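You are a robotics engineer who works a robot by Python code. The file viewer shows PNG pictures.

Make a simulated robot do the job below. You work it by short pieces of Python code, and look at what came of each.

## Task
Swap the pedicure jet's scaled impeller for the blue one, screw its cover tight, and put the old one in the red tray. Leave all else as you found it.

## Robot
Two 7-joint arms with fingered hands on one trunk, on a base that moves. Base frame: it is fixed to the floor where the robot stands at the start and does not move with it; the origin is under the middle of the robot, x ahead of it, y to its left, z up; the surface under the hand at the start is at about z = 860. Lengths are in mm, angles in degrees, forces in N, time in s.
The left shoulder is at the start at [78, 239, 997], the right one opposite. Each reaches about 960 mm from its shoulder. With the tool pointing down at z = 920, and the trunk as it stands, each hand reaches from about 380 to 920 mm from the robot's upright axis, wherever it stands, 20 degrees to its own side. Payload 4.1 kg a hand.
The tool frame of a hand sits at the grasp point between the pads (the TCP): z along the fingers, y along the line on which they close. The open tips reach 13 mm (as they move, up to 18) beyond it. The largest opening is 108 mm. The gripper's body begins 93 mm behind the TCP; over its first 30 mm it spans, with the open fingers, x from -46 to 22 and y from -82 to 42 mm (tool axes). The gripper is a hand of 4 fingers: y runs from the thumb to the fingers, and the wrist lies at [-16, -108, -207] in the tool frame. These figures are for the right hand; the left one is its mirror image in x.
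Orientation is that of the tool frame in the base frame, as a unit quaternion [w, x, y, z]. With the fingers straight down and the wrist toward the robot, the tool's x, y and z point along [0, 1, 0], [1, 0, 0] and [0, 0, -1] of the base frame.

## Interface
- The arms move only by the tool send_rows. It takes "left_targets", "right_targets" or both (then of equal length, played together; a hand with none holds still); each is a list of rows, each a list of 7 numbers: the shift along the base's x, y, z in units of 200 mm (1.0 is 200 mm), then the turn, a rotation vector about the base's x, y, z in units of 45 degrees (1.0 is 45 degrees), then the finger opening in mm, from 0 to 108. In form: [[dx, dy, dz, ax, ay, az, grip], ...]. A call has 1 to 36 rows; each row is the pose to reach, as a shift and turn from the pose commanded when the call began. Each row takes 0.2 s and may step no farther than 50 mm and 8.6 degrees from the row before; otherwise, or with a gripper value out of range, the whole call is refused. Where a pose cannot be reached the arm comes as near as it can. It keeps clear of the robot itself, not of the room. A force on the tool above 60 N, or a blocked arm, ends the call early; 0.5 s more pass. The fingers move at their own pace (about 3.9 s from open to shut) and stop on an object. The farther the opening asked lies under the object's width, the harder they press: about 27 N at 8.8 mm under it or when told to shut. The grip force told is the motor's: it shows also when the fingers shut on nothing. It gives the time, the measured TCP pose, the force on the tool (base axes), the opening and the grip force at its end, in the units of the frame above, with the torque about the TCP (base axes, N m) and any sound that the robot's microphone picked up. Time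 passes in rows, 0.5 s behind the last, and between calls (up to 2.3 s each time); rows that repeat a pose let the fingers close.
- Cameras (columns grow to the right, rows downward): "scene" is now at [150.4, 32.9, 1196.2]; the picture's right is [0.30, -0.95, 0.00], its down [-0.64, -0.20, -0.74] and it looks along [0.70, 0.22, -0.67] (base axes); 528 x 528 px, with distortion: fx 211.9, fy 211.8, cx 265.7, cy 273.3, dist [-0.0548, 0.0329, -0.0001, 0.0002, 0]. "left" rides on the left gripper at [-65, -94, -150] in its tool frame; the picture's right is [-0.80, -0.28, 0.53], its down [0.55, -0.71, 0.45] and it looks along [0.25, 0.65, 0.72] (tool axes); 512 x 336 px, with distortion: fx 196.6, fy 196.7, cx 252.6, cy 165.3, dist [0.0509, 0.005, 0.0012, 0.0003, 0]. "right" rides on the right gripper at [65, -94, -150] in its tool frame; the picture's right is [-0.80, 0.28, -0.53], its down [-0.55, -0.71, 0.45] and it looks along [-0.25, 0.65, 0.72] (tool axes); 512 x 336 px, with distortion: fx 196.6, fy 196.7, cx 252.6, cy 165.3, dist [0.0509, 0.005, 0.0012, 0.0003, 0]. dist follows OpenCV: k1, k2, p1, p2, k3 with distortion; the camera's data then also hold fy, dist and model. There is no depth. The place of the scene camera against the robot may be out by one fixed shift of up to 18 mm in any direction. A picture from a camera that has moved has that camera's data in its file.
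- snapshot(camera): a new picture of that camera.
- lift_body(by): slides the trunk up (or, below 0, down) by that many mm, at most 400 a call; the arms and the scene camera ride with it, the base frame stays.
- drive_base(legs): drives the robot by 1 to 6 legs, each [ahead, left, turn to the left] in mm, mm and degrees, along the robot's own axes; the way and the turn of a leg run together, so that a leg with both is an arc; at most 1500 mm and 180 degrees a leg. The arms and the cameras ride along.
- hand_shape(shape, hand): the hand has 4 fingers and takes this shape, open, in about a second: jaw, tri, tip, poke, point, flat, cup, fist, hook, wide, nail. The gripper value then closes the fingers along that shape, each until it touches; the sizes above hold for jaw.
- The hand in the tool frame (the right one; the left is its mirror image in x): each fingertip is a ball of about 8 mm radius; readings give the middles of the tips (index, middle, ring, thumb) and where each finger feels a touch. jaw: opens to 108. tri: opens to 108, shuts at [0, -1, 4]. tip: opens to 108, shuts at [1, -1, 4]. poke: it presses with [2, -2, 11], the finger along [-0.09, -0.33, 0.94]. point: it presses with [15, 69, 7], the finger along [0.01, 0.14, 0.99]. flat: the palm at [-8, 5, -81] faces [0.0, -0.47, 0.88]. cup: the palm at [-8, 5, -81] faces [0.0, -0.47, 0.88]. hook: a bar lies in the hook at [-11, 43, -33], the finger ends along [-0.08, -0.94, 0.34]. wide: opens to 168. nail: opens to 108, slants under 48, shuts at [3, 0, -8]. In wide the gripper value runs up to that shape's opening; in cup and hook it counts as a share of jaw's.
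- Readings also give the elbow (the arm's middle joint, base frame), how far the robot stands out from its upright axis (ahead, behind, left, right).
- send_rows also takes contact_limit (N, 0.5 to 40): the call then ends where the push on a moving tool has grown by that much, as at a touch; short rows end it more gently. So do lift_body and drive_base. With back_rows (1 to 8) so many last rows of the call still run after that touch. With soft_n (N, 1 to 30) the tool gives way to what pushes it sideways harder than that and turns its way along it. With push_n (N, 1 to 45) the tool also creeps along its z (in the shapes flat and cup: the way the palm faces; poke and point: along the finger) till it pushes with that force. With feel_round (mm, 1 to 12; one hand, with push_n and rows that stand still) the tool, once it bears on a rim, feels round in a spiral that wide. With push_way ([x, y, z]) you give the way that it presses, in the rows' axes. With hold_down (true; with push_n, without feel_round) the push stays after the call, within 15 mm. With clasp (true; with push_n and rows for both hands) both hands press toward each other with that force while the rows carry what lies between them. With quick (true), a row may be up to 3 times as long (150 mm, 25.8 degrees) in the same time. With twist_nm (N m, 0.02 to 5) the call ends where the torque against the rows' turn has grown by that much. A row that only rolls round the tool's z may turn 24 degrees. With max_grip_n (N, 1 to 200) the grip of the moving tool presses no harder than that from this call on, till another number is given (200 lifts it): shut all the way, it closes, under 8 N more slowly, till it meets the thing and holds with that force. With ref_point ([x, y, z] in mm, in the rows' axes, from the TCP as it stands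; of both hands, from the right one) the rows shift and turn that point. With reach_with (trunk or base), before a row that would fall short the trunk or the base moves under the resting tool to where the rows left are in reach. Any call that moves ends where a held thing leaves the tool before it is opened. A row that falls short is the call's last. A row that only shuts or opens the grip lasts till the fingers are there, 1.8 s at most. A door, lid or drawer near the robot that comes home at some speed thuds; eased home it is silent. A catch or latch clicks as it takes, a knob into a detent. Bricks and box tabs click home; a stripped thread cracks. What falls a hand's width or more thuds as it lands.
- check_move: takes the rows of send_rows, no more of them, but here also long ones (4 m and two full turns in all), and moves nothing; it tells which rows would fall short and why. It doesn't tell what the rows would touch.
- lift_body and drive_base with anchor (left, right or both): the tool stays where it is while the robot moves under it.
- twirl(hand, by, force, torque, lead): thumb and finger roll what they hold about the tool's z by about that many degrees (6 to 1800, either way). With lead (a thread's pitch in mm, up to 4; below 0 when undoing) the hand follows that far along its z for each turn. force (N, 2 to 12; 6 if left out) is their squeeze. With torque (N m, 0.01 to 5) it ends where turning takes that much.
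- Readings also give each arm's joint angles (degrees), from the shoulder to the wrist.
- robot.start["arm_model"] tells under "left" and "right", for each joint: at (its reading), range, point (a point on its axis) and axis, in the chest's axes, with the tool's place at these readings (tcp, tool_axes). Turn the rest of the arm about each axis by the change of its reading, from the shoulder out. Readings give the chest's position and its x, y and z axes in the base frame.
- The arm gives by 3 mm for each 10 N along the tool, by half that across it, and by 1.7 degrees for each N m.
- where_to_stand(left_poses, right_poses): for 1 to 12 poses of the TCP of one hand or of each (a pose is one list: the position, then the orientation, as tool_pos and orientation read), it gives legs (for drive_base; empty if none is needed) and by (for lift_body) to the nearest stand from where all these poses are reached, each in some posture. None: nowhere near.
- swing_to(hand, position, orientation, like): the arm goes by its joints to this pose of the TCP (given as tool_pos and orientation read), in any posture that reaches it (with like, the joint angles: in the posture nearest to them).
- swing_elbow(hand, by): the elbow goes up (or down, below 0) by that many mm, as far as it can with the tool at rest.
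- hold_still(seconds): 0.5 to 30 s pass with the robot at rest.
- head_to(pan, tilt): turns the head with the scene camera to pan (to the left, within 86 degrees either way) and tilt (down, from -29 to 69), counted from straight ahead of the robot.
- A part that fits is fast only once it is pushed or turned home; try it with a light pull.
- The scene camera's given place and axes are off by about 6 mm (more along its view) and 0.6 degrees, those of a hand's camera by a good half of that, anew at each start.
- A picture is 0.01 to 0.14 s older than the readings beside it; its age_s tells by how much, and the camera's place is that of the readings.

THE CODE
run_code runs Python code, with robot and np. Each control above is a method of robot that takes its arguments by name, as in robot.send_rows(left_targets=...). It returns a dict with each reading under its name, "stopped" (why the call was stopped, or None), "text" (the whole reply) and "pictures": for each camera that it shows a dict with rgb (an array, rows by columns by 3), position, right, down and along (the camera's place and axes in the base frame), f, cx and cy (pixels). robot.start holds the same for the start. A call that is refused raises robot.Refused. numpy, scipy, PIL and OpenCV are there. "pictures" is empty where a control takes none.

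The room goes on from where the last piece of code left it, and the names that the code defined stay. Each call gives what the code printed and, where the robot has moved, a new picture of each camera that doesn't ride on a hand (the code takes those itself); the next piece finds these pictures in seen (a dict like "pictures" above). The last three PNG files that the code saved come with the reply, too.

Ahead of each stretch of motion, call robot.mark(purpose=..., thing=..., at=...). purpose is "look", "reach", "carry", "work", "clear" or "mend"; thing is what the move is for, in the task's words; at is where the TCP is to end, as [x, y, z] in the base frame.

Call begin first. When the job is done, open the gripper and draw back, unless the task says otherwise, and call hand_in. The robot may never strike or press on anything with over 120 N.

Request:
begin()

```text
The code runs in /workdir/runs/start0.
time: 0.0
left_tool_pos: [483.3, 473.3, 1126.9]
left_orientation: [0.0, 0.707, 0.707, -0.001]
left_ft_force: [0.4, 0.2, 0.4]
left_wrist_torque: [-0.01, -0.03, -0.03]
left_finger_gap: 107.3
left_finger_force: 0.1
left_shape: jaw
left_fingertips: [[-9.2, 60.8, 4.2], [10.5, 62.0, 4.4], [27.7, 62.5, -0.3], [7.0, -60.9, 2.7]]
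left_joint angles: [21.9, 114.3, 15.9, 111.4, 108.7, -81.6, 32.4]
left_elbow: [82.6, 582.4, 1169.0]
right_tool_pos: [603.1, 97.9, 1101.8]
right_orientation: [0.0, 0.707, 0.707, -0.002]
right_ft_force: [0.0, -0.4, 0.7]
right_wrist_torque: [0.0, 0.0, -0.01]
right_finger_gap: 108.2
right_finger_force: 0.1
right_shape: jaw
right_fingertips: [[8.8, 60.3, 4.7], [-10.2, 61.7, 4.2], [-27.7, 62.1, -0.7], [-7.0, -61.5, 1.5]]
right_joint angles: [116.9, 30.4, -64.4, 70.8, -100.5, 96.4, -115.4]
right_elbow: [421.6, -232.3, 1221.1]
trunk travel left (down, up): [-502.0, 438.0]
robot x, y, heading: [-3.5, 1.8, -0.3]
stands out: [685.0, 289.0, 667.0, 312.0]
chest position: [2.8, 2.3, 995.6]
chest axes: [[1.0, 0.0, -0.0034], [0.0, 1.0, -0.0021], [0.0034, 0.0021, 1.0]]
head pan, tilt: [17.5, 42.2]
at 0 s; pictures: scene
```

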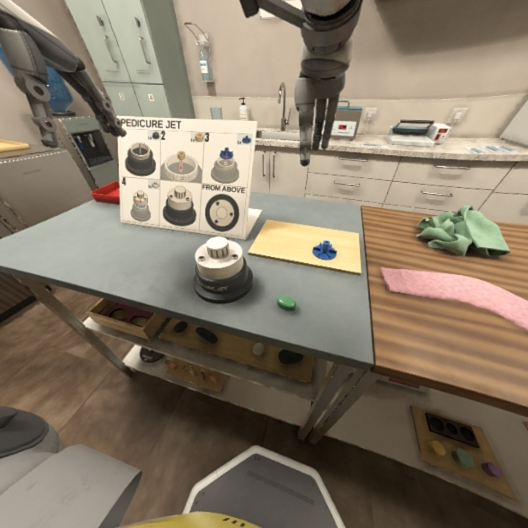

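```python
from PIL import Image
import cv2, json
print(robot.start.keys())
print(robot.start['text'])
print(json.dumps(robot.start['arm_model'], default=str)[:3000])
def save(rgb,name,crop=None,scale=1):
    im=Image.fromarray(np.asarray(rgb).astype(np.uint8))
    if crop: im=im.crop(crop)
    im=im.resize((int(im.width*scale),int(im.height*scale)),Image.BICUBIC)
    im.save(name)
s=robot.snapshot(camera='scene')
print(s['text'])
P=s['pictures']['scene']
print({k:v for k,v in P.items() if k!='rgb'})
save(P['rgb'],'a.png',(100,100,280,260),6)
save(P['rgb'],'b.png',(170,200,380,330),5)
L=robot.snapshot(camera='left')['pictures']['left']
R=robot.snapshot(camera='right')['pictures']['right']
save(np.vstack([L['rgb'],R['rgb']]),'c.png',None,2)
```

```text
dict_keys(['stopped', 'text', 'time', 'left_tool_pos', 'left_orientation', 'left_ft_force', 'left_wrist_torque', 'left_finger_gap', 'left_finger_force', 'left_shape', 'left_fingertips', 'left_joint angles', 'left_elbow', 'right_tool_pos', 'right_orientation', 'right_ft_force', 'right_wrist_torque', 'right_finger_gap', 'right_finger_force', 'right_shape', 'right_fingertips', 'right_joint angles', 'right_elbow', 'trunk travel left (down, up)', 'robot x, y, heading', 'stands out', 'chest position', 'chest axes', 'head pan, tilt', 'pictures', 'arm_model'])
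time: 0.0
left_tool_pos: [483.3, 473.3, 1126.9]
left_orientation: [0.0, 0.707, 0.707, -0.001]
left_ft_force: [0.4, 0.2, 0.4]
left_wrist_torque: [-0.01, -0.03, -0.03]
left_finger_gap: 107.3
left_finger_force: 0.1
left_shape: jaw
left_fingertips: [[-9.2, 60.8, 4.2], [10.5, 62.0, 4.4], [27.7, 62.5, -0.3], [7.0, -60.9, 2.7]]
left_joint angles: [21.9, 114.3, 15.9, 111.4, 108.7, -81.6, 32.4]
left_elbow: [82.6, 582.4, 1169.0]
right_tool_pos: [603.1, 97.9, 1101.8]
right_orientation: [0.0, 0.707, 0.707, -0.002]
right_ft_force: [0.0, -0.4, 0.7]
right_wrist_torque: [0.0, 0.0, -0.01]
right_finger_gap: 108.2
right_finger_force: 0.1
right_shape: jaw
right_fingertips: [[8.8, 60.3, 4.7], [-10.2, 61.7, 4.2], [-27.7, 62.1, -0.7], [-7.0, -61.5, 1.5]]
right_joint angles: [116.9, 30.4, -64.4, 70.8, -100.5, 96.4, -115.4]
right_elbow: [421.6, -232.3, 1221.1]
trunk travel left (down, up): [-502.0, 438.0]
robot x, y, heading: [-3.5, 1.8, -0.3]
stands out: [685.0, 289.0, 667.0, 312.0]
chest position: [2.8, 2.3, 995.6]
chest axes: [[1.0, 0.0, -0.0034], [0.0, 1.0, -0.0021], [0.0034, 0.0021, 1.0]]
head pan, tilt: [17.5, 42.2]
{"left": {"at": [21.85, 114.32, 15.92, 111.35, 108.72, -81.61, 32.44], "range": [[-66.0, 170.0], [-23.0, 147.0], [-147.0, 147.0], [2.0, 144.0], [-164.0, 164.0], [-115.0, 115.0], [-172.0, 172.0]], "point": [[66.7, 163.5, 0.9], [74.8, 236.7, 2.5], [69.3, 341.5, 49.1], [81.4, 579.5, 175.8], [168.6, 547.6, 235.4], [365.3, 483.2, 343.9], [398.6, 483.3, 300.2]], "axis": [[0.001, -0.9547, -0.2976], [0.927, -0.1108, 0.3585], [0.0476, -0.913, -0.4051], [0.6122, 0.3472, -0.7104], [-0.7524, 0.532, -0.3884], [-0.4267, -0.8429, -0.3279], [-0.6062, -0.0025, 0.7953]], "slides": [false, false, false, false, false, false, false], "tcp": [474.7, 467.6, 137.5], "tool_axes": [[0.0001, 1.0, 0.0032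], [1.0, -0.0001, 0.0055], [0.0055, 0.0032, -1.0]]}, "right": {"at": [116.93, 30.37, -64.37, 70.83, -100.49, 96.39, -115.44], "range": [[-66.0, 170.0], [-23.0, 147.0], [-147.0, 147.0], [2.0, 144.0], [-164.0, 164.0], [-115.0, 115.0], [-172.0, 172.0]], "point": [[66.7, -167.8, 0.2], [86.0, -232.1, 30.3], [185.5, -242.3, 86.7], [417.3, -235.1, 224.7], [472.0, -153.2, 274.3], [486.2, 76.1, 317.3], [519.6, 76.3, 273.6]], "axis": [[-0.001, -0.956, 0.2935], [0.4558, -0.2617, -0.8508], [0.8664, -0.0885, 0.4914], [-0.4991, -0.1798, 0.8477], [0.272, 0.8963, 0.3502], [-0.7181, 0.4313, -0.5462], [0.6064, 0.0026, -0.7952]], "slides": [false, false, false, false, false, false, false], "tcp": [595.6, 93.0, 111.0], "tool_axes": [[0.0, 1.0, 0.0032], [1.0, 0.0, 0.0057], [0.0057, 0.0032, -1.0]]}}
taken
{'position': array([ 150.4,   32.9, 1196.2]), 'right': array([ 0.3009, -0.9537,  0.001 ]), 'down': array([-0.6433, -0.2037, -0.738 ]), 'along': array([ 0.704 ,  0.2214, -0.6748]), 'f': 211.9, 'cx': 265.7, 'cy': 273.3, 'fy': 211.8, 'dist': array([-0.0548,  0.0329, -0.0001,  0.0002,  0.    ]), 'model': 'radial', 'age_s': 0.044}
at 0 s; pictures: a.png, b.png, c.png
```

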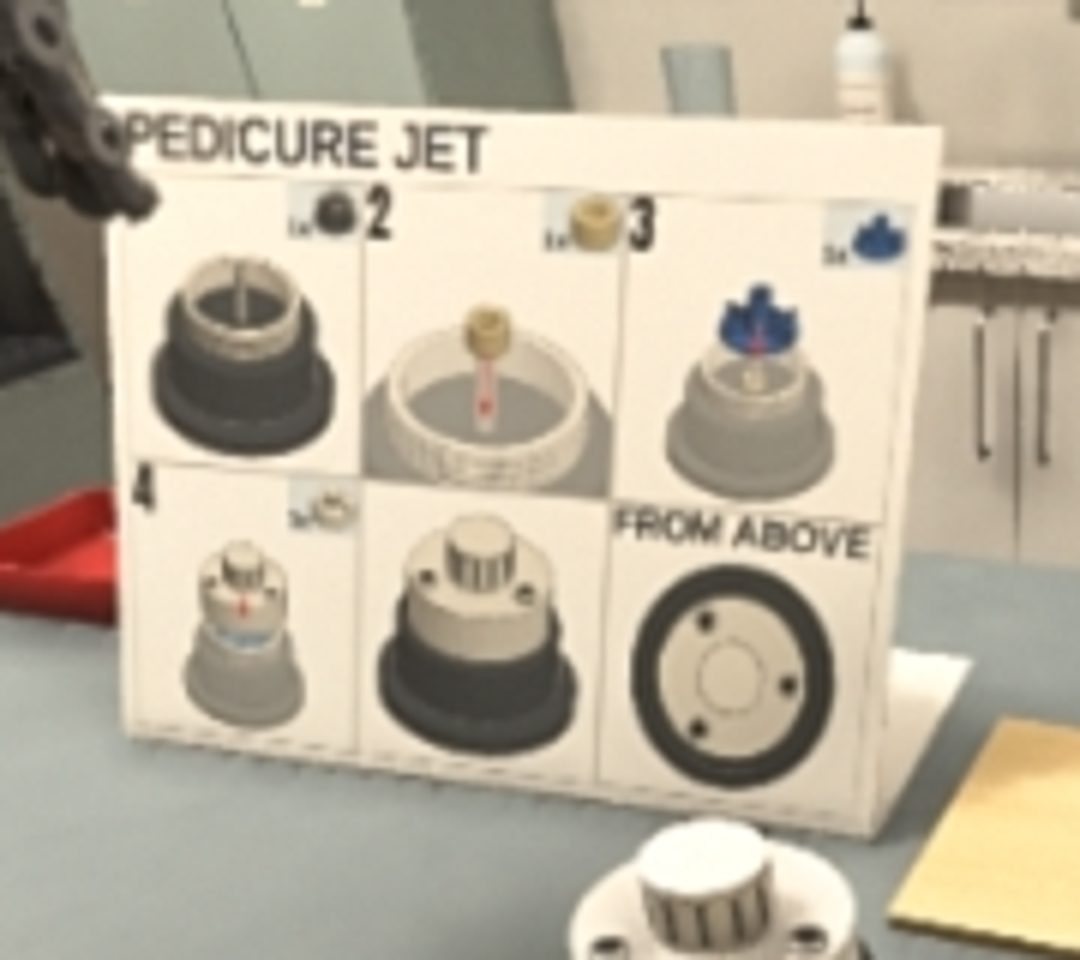

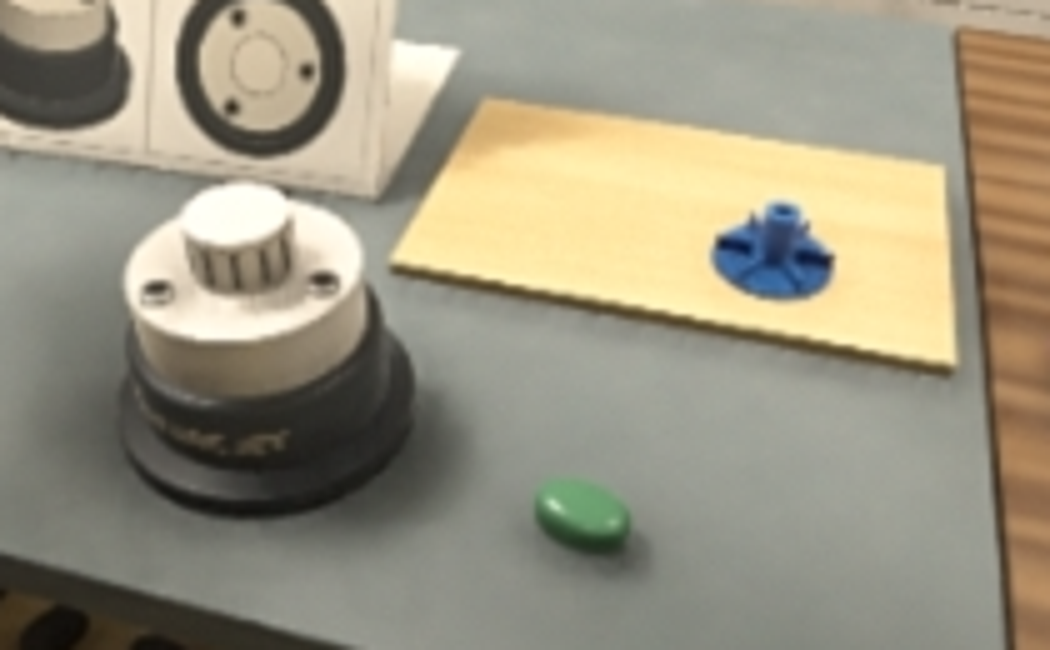

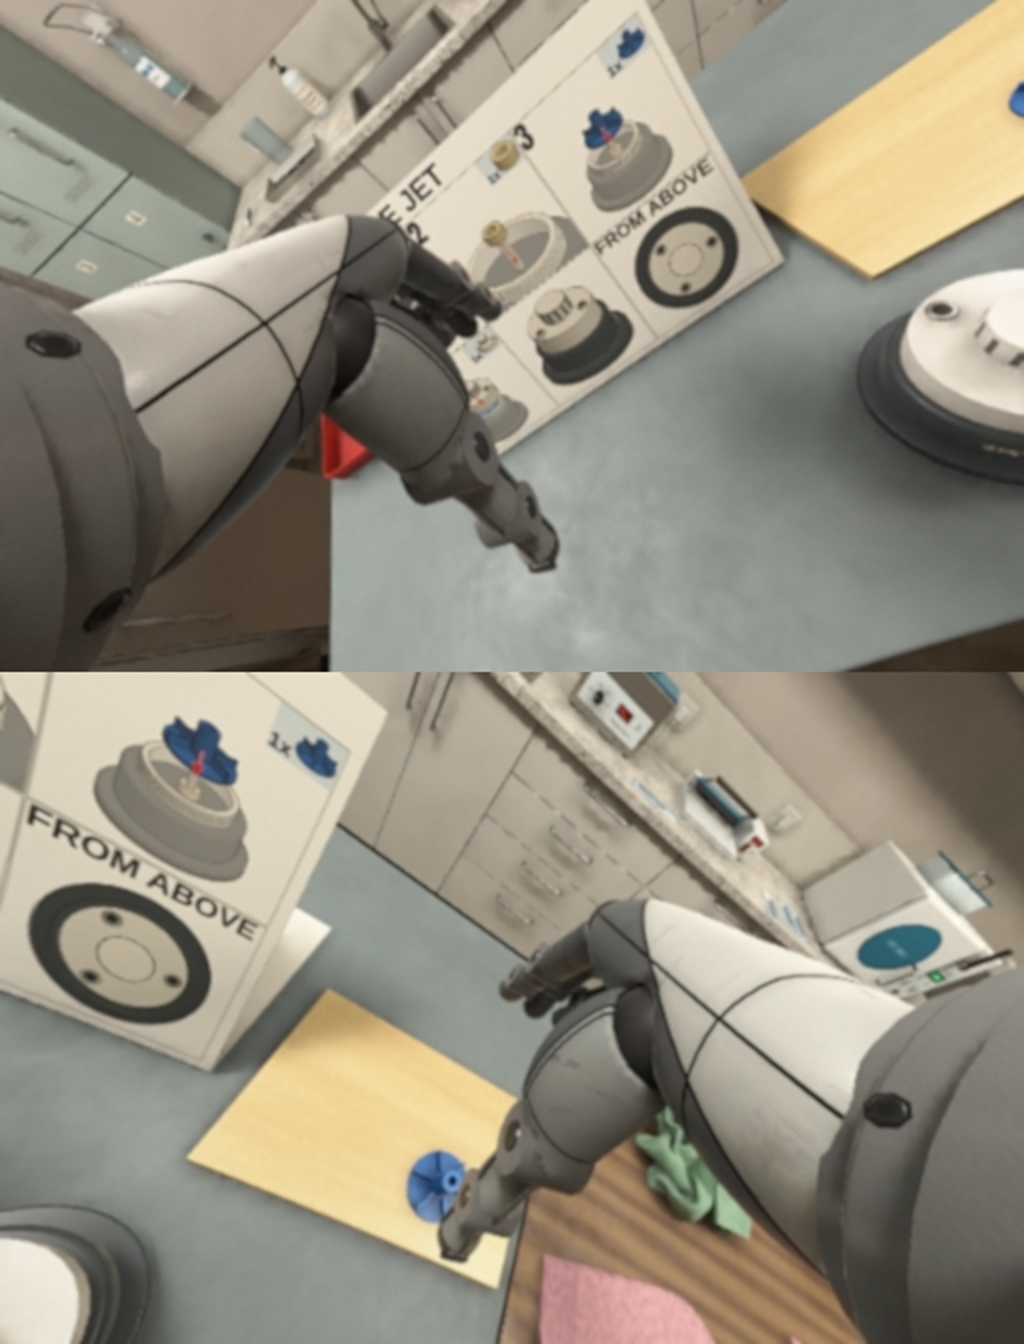

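```python
from scipy.spatial.transform import Rotation as Rot
from scipy.optimize import least_squares
def snap(cam,n=6):
    ps=[robot.snapshot(camera=cam)['pictures'][cam] for _ in range(n)]
    P=dict(ps[0]); P['rgb']=np.mean([p['rgb'].astype(float) for p in ps],0).round().astype(np.uint8)
    return P
def K(P): return np.array([[P['f'],0,P['cx']],[0,P.get('fy',P['f']),P['cy']],[0,0,1]])
def RC(P): return np.array([P['right'],P['down'],P['along']])
def proj(P,X):
    X=np.atleast_2d(np.array(X,float)); c=(X-P['position'])@RC(P).T
    uv,_=cv2.projectPoints(c.reshape(-1,1,3),np.zeros(3),np.zeros(3),K(P),np.array(P['dist'],float))
    return uv.reshape(-1,2)
def ray(P,uv):
    p=cv2.undistortPointsIter(np.array(uv,float).reshape(-1,1,2),K(P),np.array(P['dist'],float),None,None,(cv2.TERM_CRITERIA_COUNT|cv2.TERM_CRITERIA_EPS,100,1e-9)).reshape(-1,2)
    d=np.c_[p,np.ones(len(p))]@RC(P); return (d/np.linalg.norm(d,axis=1)[:,None])
def onz(P,uv,z):
    d=ray(P,uv); t=(z-P['position'][2])/d[:,2]; return (P['position']+d*t[:,None]).squeeze()
def tri(obs):
    A=np.zeros((3,3));b=np.zeros(3)
    for P,uv in obs:
        d=ray(P,uv)[0];M=np.eye(3)-np.outer(d,d);A+=M;b+=M@P['position']
    X=np.linalg.solve(A,b)
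    return X,[np.round(proj(P,X)[0]-uv,1) for P,uv in obs]
def view(P,name,crop=None,scale=4,curves=(),pts=(),grid=10):
    rgb=P['rgb']; 
    if crop is None: crop=(0,0,rgb.shape[1],rgb.shape[0])
    x0,y0,x1,y1=crop
    im=np.array(Image.fromarray(rgb).crop(crop).resize((int((x1-x0)*scale),int((y1-y0)*scale)),Image.BICUBIC))
    f=lambda uv:((np.array(uv)-[x0,y0]+0.5)*scale-0.5)
    if grid:
        for x in range((x0//grid+1)*grid,x1,grid):
            u=int(f([x,0])[0]); cv2.line(im,(u,0),(u,8),(255,0,0),1)
            if x%(2*grid)==0: cv2.putText(im,str(x),(u-12,20),0,0.4,(255,0,0),1)
        for y in range((y0//grid+1)*grid,y1,grid):
            v=int(f([0,y])[1]); cv2.line(im,(0,v),(8,v),(255,0,0),1)
            if y%(2*grid)==0: cv2.putText(im,str(y),(10,v+4),0,0.4,(255,0,0),1)
    for c in curves:
        uv=f(proj(P,c)); cv2.polylines(im,[(uv*16).round().astype(np.int32)],False,(0,255,0),1,cv2.LINE_AA,4)
    for p in pts:
        uv=f(proj(P,p)[0]); cv2.drawMarker(im,tuple(int(round(a)) for a in uv),(255,0,255),cv2.MARKER_CROSS,10,1)
    if name: Image.fromarray(im).save(name)
    return im
def circ(c,r,z=None,n=72):
    t=np.linspace(0,2*np.pi,n); z=c[2] if z is None else z
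    return np.c_[c[0]+r*np.cos(t),c[1]+r*np.sin(t),np.full(n,z)]
np.set_printoptions(precision=2,suppress=True)
S0=snap('scene',10);L0=snap('left',10);R0=snap('right',10)
view(S0,'a.png',(180,210,370,320),6)
view(L0,'b.png',(340,20,512,260),5)
view(R0,'c.png',(0,140,270,336),4)
for P in (L0,R0): print({k:v for k,v in P.items() if k!='rgb'})
```

```text
{'position': array([ 389.7,  408.7, 1277.5]), 'right': array([-0.28, -0.8 , -0.53]), 'down': array([-0.71,  0.55, -0.45]), 'along': array([ 0.65,  0.25, -0.72]), 'f': 196.6, 'cx': 252.6, 'cy': 165.3, 'fy': 196.7, 'dist': array([0.05, 0.01, 0.  , 0.  , 0.  ]), 'model': 'radial', 'age_s': 0.047}
{'position': array([ 509.5,  162.1, 1249.5]), 'right': array([ 0.28, -0.8 ,  0.53]), 'down': array([-0.71, -0.55, -0.45]), 'along': array([ 0.65, -0.25, -0.72]), 'f': 196.6, 'cx': 252.6, 'cy': 165.3, 'fy': 196.7, 'dist': array([0.05, 0.01, 0.  , 0.  , 0.  ]), 'model': 'radial', 'age_s': 0.029}
at 0 s; pictures: a.png, b.png, c.png
```

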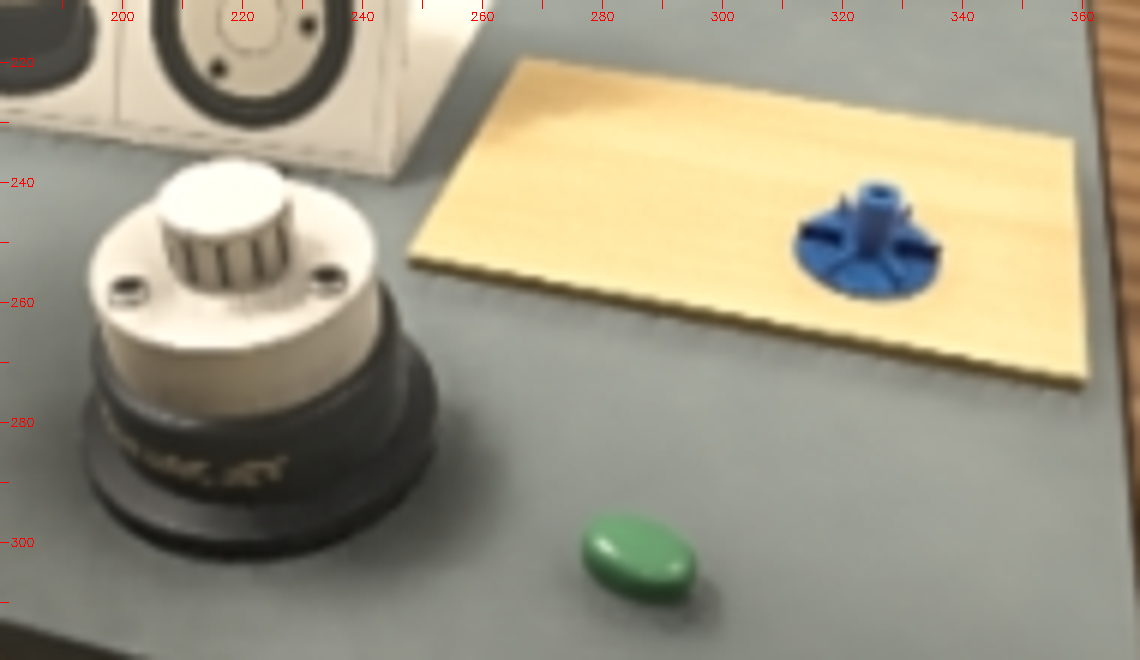

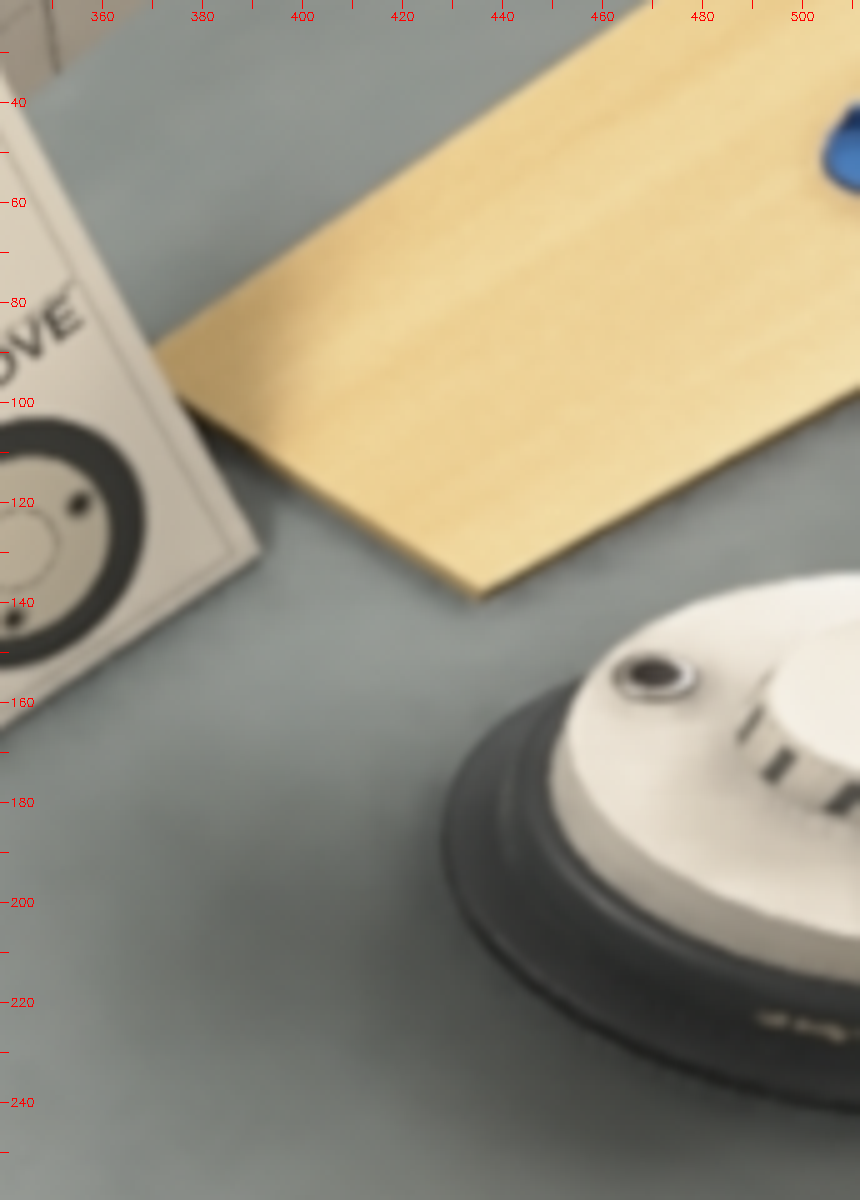

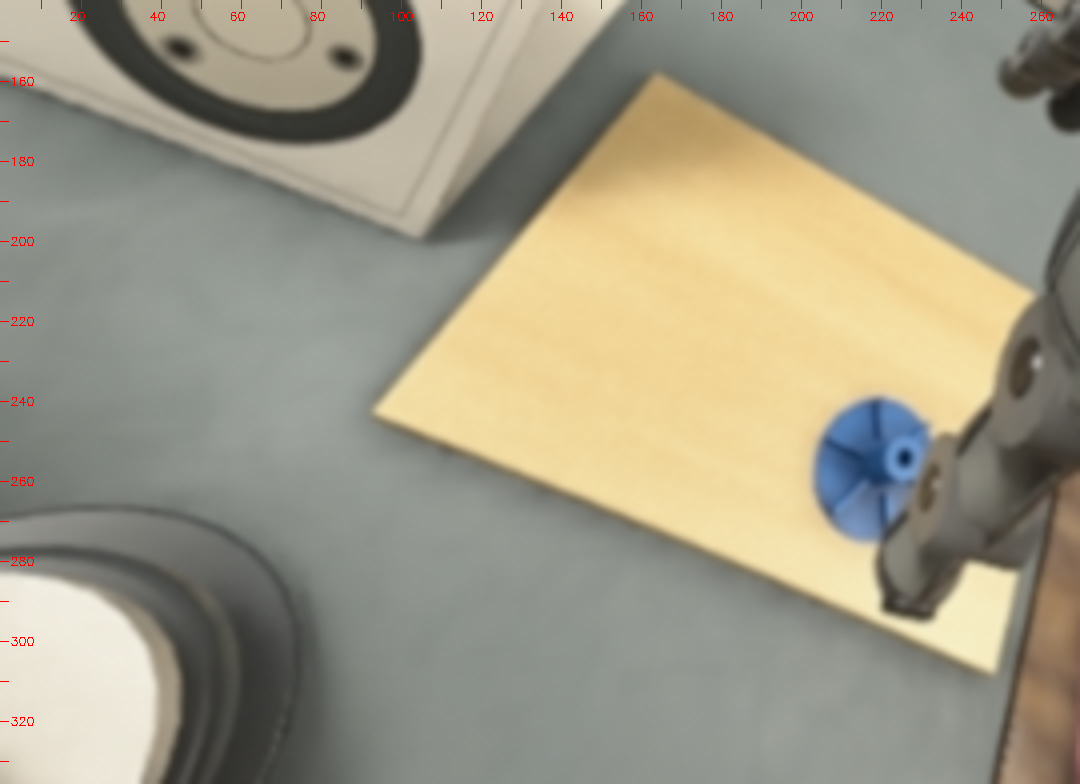

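```python
obs={'A':[(S0,(247.5,252.0)),(L0,(435.2,138.0)),(R0,(92.3,242.3))],
'B':[(S0,(244.8,239.5)),(L0,(391.7,129.5)),(R0,(105.5,199.5))],
'C':[(S0,(266.2,219.0)),(R0,(163.5,157.3))],
'D':[(S0,(360.6,272.3)),(R0,(248.3,307.7))],
'E':[(S0,(326.1,241.5)),(R0,(225.6,254))]}
for k,o in obs.items():
    print(k,tri(o))
    if len(o)==3: print('  LR',tri(o[1:]))
    print('   z865',[onz(P,uv,865) for P,uv in o])
view(S0,'a.png',(185,225,265,310),12,grid=5)
view(S0,'b.png',(60,100,280,260),5)
view(R0,'c.png',(0,0,200,180),5)
```

```text
A (array([562.66, 213.21, 864.13]), [array([-0.2, -0.4]), array([4. , 1.9]), array([ 2.5, -4. ])])
  LR (array([561.72, 214.22, 868.81]), [array([4.3, 1.2]), array([ 1.1, -4.3])])
   z865 [array([560.06, 211.52, 865.  ]), array([568.76, 214.54, 865.  ]), array([557.11, 212.02, 865.  ])]
B (array([622.04, 243.2 , 859.99]), [array([ 0.3, -0.5]), array([3.3, 2.2]), array([ 1.2, -3.8])])
  LR (array([621.4 , 243.07, 863.32]), [array([3.6, 1.4]), array([ 1. , -4.1])])
   z865 [array([612.56, 239.99, 865.  ]), array([627.21, 245.73, 865.  ]), array([614.81, 239.5 , 865.  ])]
C (array([729.62, 213.99, 873.33]), [array([-0.1,  0. ]), array([0.2, 0. ])])
   z865 [array([744.71, 218.36, 865.  ]), array([734.37, 215.46, 865.  ])]
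D (array([563.25, -67.59, 866.12]), [array([-1. ,  0.3]), array([1.3, 0.1])])
   z865 [array([566.65, -70.22, 865.  ]), array([562.76, -65.63, 865.  ])]
E (array([614.27,  23.82, 900.53]), [array([-0.9,  0.3]), array([1.3, 0.1])])
   z865 [array([672.26,  20.48, 865.  ]), array([624.04,  12.3 , 865.  ])]
at 0 s; pictures: a.png, b.png, c.png
```

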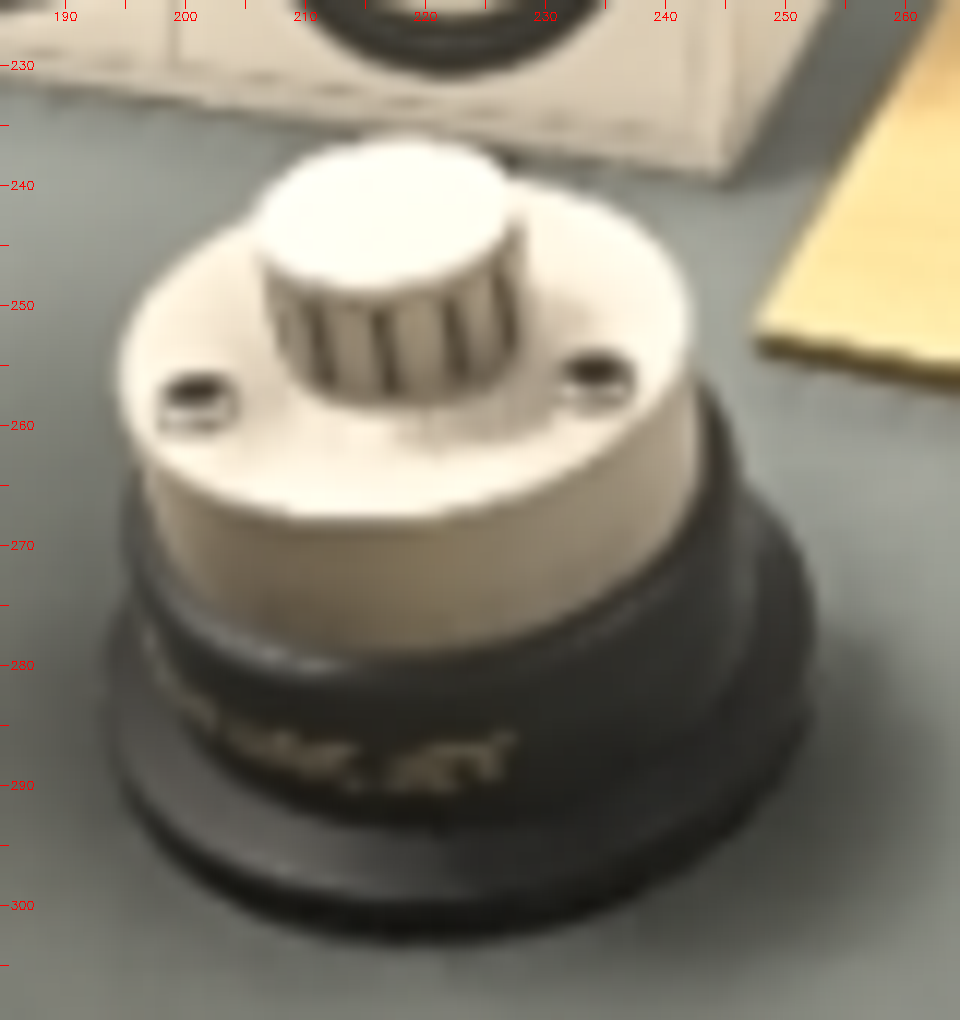

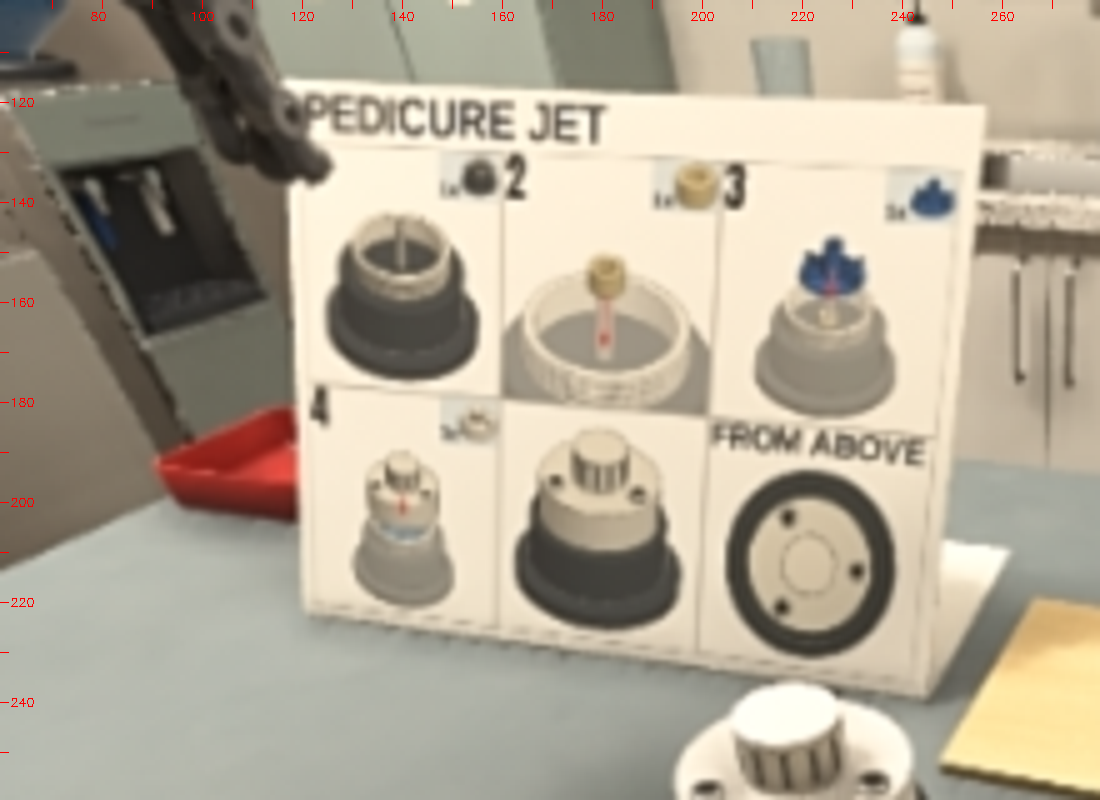

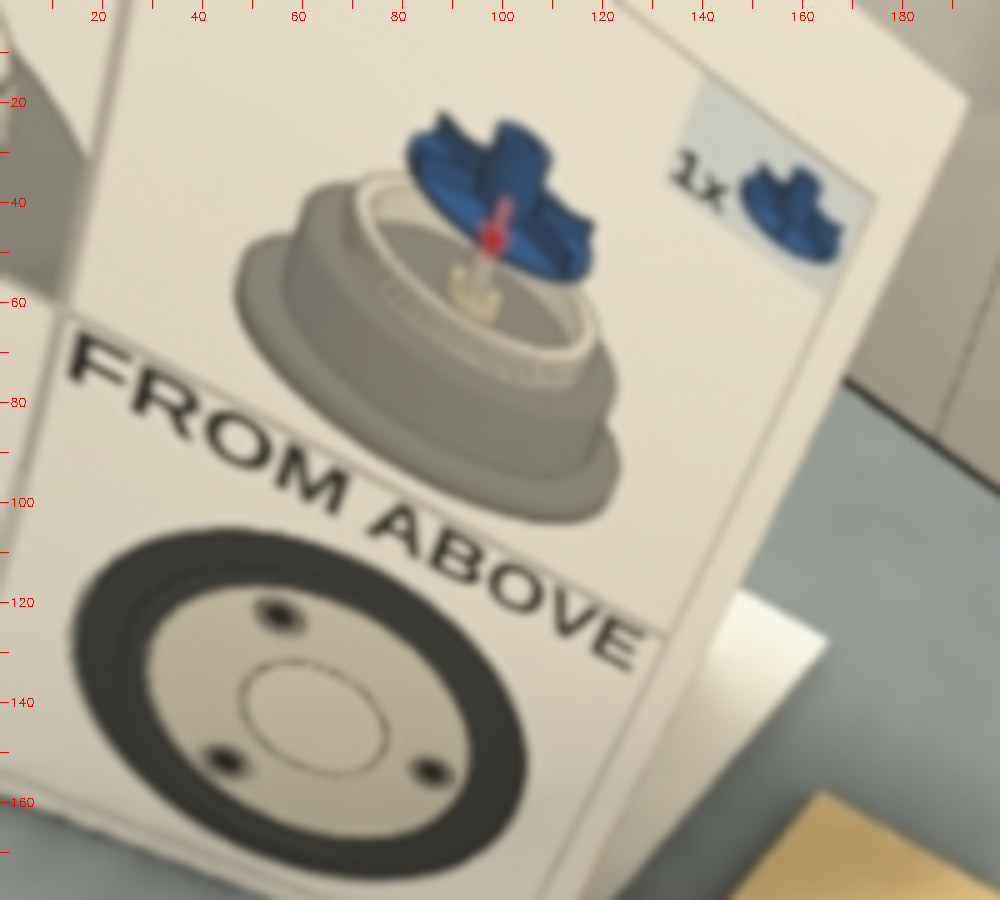

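```python
print('tray',onz(S0,(97,201),860),onz(S0,(119,203),860),onz(S0,(91,193),885),onz(S0,(116,181),885),onz(S0,(119,197),885))
print('board bl',onz(S0,(120,222),860),'br',onz(S0,(244.8,239.5),860),'foot',onz(S0,(261.5,209),862))
print('board top right',tri([(S0,(256.5,120.3)),(R0,(193.3,19.5))]))
print('stone',onz(S0,(286,302),870))
print('table',onz(S0,(373,364),860),onz(S0,(0,268),860),onz(S0,(0,238),860),onz(S0,(60,214),860),onz(S0,(361,206),860),onz(S0,(260,192),860))
# jet rims in scene
def px(x,y,crop=(185,225),s=12): return ((x+0.5)/s-0.5+crop[0],(y+0.5)/s-0.5+crop[1])
knobtop=[px(*p) for p in [(255,228),(290,170),(400,135),(490,160),(515,205),(470,262),(370,288),(285,270)]]
covtop=[px(*p) for p in [(118,370),(150,290),(220,238),(560,185),(650,230),(692,310),(650,405),(540,480),(370,518),(230,500),(145,445)]]
covbot=[px(*p) for p in [(205,605),(370,655),(520,635),(640,570),(695,490)]]
basebot=[px(*p) for p in [(150,845),(260,918),(420,948),(600,905),(750,810)]]
def fitc(P,uvs,z):
    X=onz(P,uvs,z)[:,:2]
    r=least_squares(lambda p:np.linalg.norm(X-p[:2],axis=1)-p[2],[*X.mean(0),30]); return r.x,np.abs(r.fun).max()
print('base',fitc(S0,basebot,860))
for z in (905,915,925,935,940,945,950): print(z,'covtop',fitc(S0,covtop,z),'covbot',fitc(S0,covbot,z))
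for z in (950,955,960,965,970,975): print(z,'knob',fitc(S0,knobtop,z))
view(S0,'a.png',None,2,grid=20)
view(L0,'b.png',None,2.2,grid=20)
```

```text
tray [700.36 893.76 860.  ] [711.16 796.15 860.  ] [709.64 916.54 885.  ] [844.82 932.48 885.  ] [711.38 781.63 885.  ]
board bl [594.83 674.77 860.  ] br [619.54 243.12 860.  ] foot [814.96 257.74 862.  ]
board top right (array([ 742.04,  243.62, 1129.69]), [array([-0.2,  0. ]), array([0.4, 0.2])])
stone [422.17  75.95 870.  ]
table [345.66 -88.31 860.  ] [324.71 762.99 860.  ] [413.64 918.21 860.  ] [576.81 919.72 860.  ] [957.66 -80.88 860.  ] [965.88 314.38 860.  ]
base (array([448.36, 227.62,  65.95]), np.float64(0.7016476174012212))
905 covtop (array([490.22, 253.28,  54.38]), np.float64(1.139756029913471)) covbot (array([454.49, 230.71,  48.56]), np.float64(0.22359967863403085))
915 covtop (array([478.55, 245.71,  52.51]), np.float64(1.1006160572327914)) covbot (array([444.05, 223.91,  46.89]), np.float64(0.2159211182235623))
925 covtop (array([466.88, 238.14,  50.64]), np.float64(1.0614760831105698)) covbot (array([433.6 , 217.12,  45.22]), np.float64(0.20824255793287705))
935 covtop (array([455.21, 230.57,  48.77]), np.float64(1.0223361098567523)) covbot (array([423.16, 210.33,  43.56]), np.float64(0.20056399738737696))
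940 covtop (array([449.37, 226.79,  47.84]), np.float64(1.002766123141761)) covbot (array([417.94, 206.93,  42.72]), np.float64(0.19672471694653382))
945 covtop (array([443.54, 223.01,  46.91]), np.float64(0.9831961363181563)) covbot (array([412.72, 203.54,  41.89]), np.float64(0.1928854371629427))
950 covtop (array([437.7 , 219.22,  45.97]), np.float64(0.9636261494333596)) covbot (array([407.5 , 200.14,  41.05]), np.float64(0.1890461568855244))
950 knob (array([468.06, 238.95,  22.67]), np.float64(0.9219361028166055))
955 knob (array([461.6 , 234.77,  22.21]), np.float64(0.9032127866745441))
960 knob (array([455.15, 230.58,  21.75]), np.float64(0.8844894698072281))
965 knob (array([448.7 , 226.4 ,  21.29]), np.float64(0.8657661534397398))
970 knob (array([442.25, 222.21,  20.83]), np.float64(0.8470428368016236))
975 knob (array([435.8 , 218.03,  20.37]), np.float64(0.8283195200128688))
at 0 s; pictures: a.png, b.png
```

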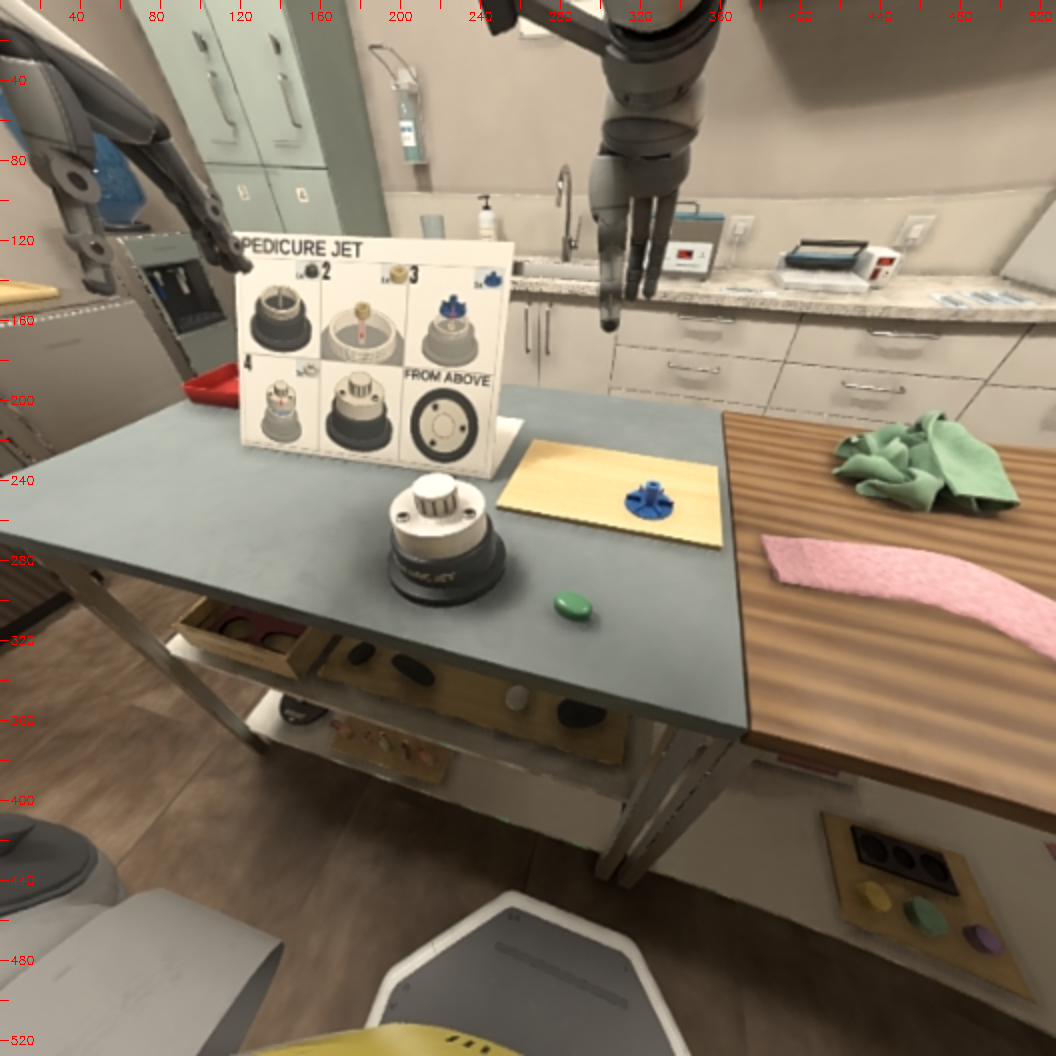

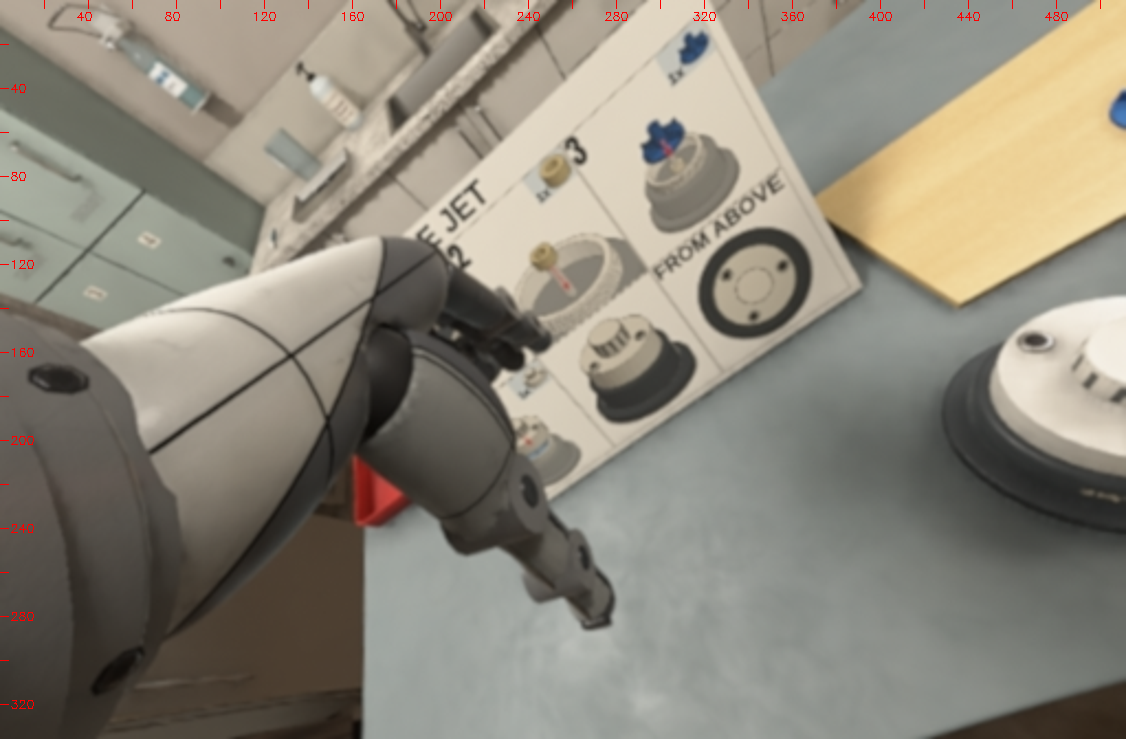

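```python
def Rdown(psi):
    return Rot.from_euler('z',psi,degrees=True)*Rot.from_matrix(np.array([[0,1,0],[1,0,0],[0,0,-1]]).T)
def q2R(q): return Rot.from_quat([q[1],q[2],q[3],q[0]])
def R2q(R): q=R.as_quat(); return [q[3],q[0],q[1],q[2]]
def yaw(R): y=R.as_matrix()[:,1]; return np.degrees(np.arctan2(y[1],y[0]))
cmd={h:[np.array(robot.start[h+'_tool_pos'],float),Rdown(0),108.] for h in('left','right')}
def row(h,p,R,g):
    return [*((np.array(p,float)-cmd[h][0])/200),*((R*cmd[h][1].inv()).as_rotvec(degrees=True)/45),float(g)]
def rowz(h,p,dpsi,g):
    return [*((np.array(p,float)-cmd[h][0])/200),0,0,dpsi/45,float(g)]
J=np.array([448.,227.])
for h in('right','left'):
  for seq in ([0,30,60,90,120,150,180,210],[0,-20,-40,-60,-80,-100,-120,-150,-180]):
    r=robot.check_move(**{h+'_targets':[rowz(h,[*J,955],a,60) for a in seq]})
    print(h,seq,r['text'])
print(r.keys())
```

```text
right [0, 30, 60, 90, 120, 150, 180, 210] right hand would fall short: row 4, 5, 6, 7, 8 (row 4: joint 7 at its end (1 is at the shoulder); short by 0.0 mm and 9.0 degrees; no clear posture reaches the last pose from here; it does with the base 71.0 mm ahead and 71.0 to the left; it does with the tool turned by [7.0, -13.0, 0.0] degrees about the base axes; with reach_with the robot looks for a place from which the rows are in reach)
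right fingertips at the last pose, as now bent (base frame): [[398.0, 187.0, 952.0], [388.0, 203.0, 952.0], [379.0, 219.0, 956.0], [496.0, 262.0, 954.0]]
right [0, -20, -40, -60, -80, -100, -120, -150, -180] right hand would fall short: row 3, 4, 5, 6, 7, 8, 9 (row 3: the arm would meet the robot's body; short by 0.0 mm and 9.0 degrees; another posture of the arm reaches the last pose; with reach_with the robot looks for a place from which the rows are in reach)
right fingertips at the last pose, as now bent (base frame): [[386.0, 217.0, 952.0], [385.0, 236.0, 952.0], [385.0, 254.0, 956.0], [508.0, 233.0, 954.0]]
left [0, 30, 60, 90, 120, 150, 180, 210] left hand would fall short: row 1, 2, 3, 4, 5, 6, 7, 8 (row 1: joint 4 at its end (1 is at the shoulder); short by 51.0 mm and 0.0 degrees; another posture of the arm reaches the last pose; with reach_with the robot looks for a place from which the rows are in reach)
left fingertips at the last pose, as now bent (base frame): [[388.0, 202.0, 953.0], [397.0, 185.0, 953.0], [406.0, 170.0, 957.0], [502.0, 250.0, 955.0]]
left [0, -20, -40, -60, -80, -100, -120, -150, -180] left hand would fall short: row 1, 2, 9 (row 1: joint 4 at its end (1 is at the shoulder); short by 51.0 mm and 0.0 degrees; another posture of the arm reaches the last pose; with reach_with the robot looks for a place from which the rows are in reach)
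left fingertips at the last pose, as now bent (base frame): [[384.0, 234.0, 953.0], [383.0, 215.0, 953.0], [383.0, 197.0, 957.0], [506.0, 218.0, 955.0]]
dict_keys(['stopped', 'text', 'left hand would fall short', 'left fingertips at the last pose, as now bent (base frame)', 'pictures'])
at 0 s; pictures: scene
```

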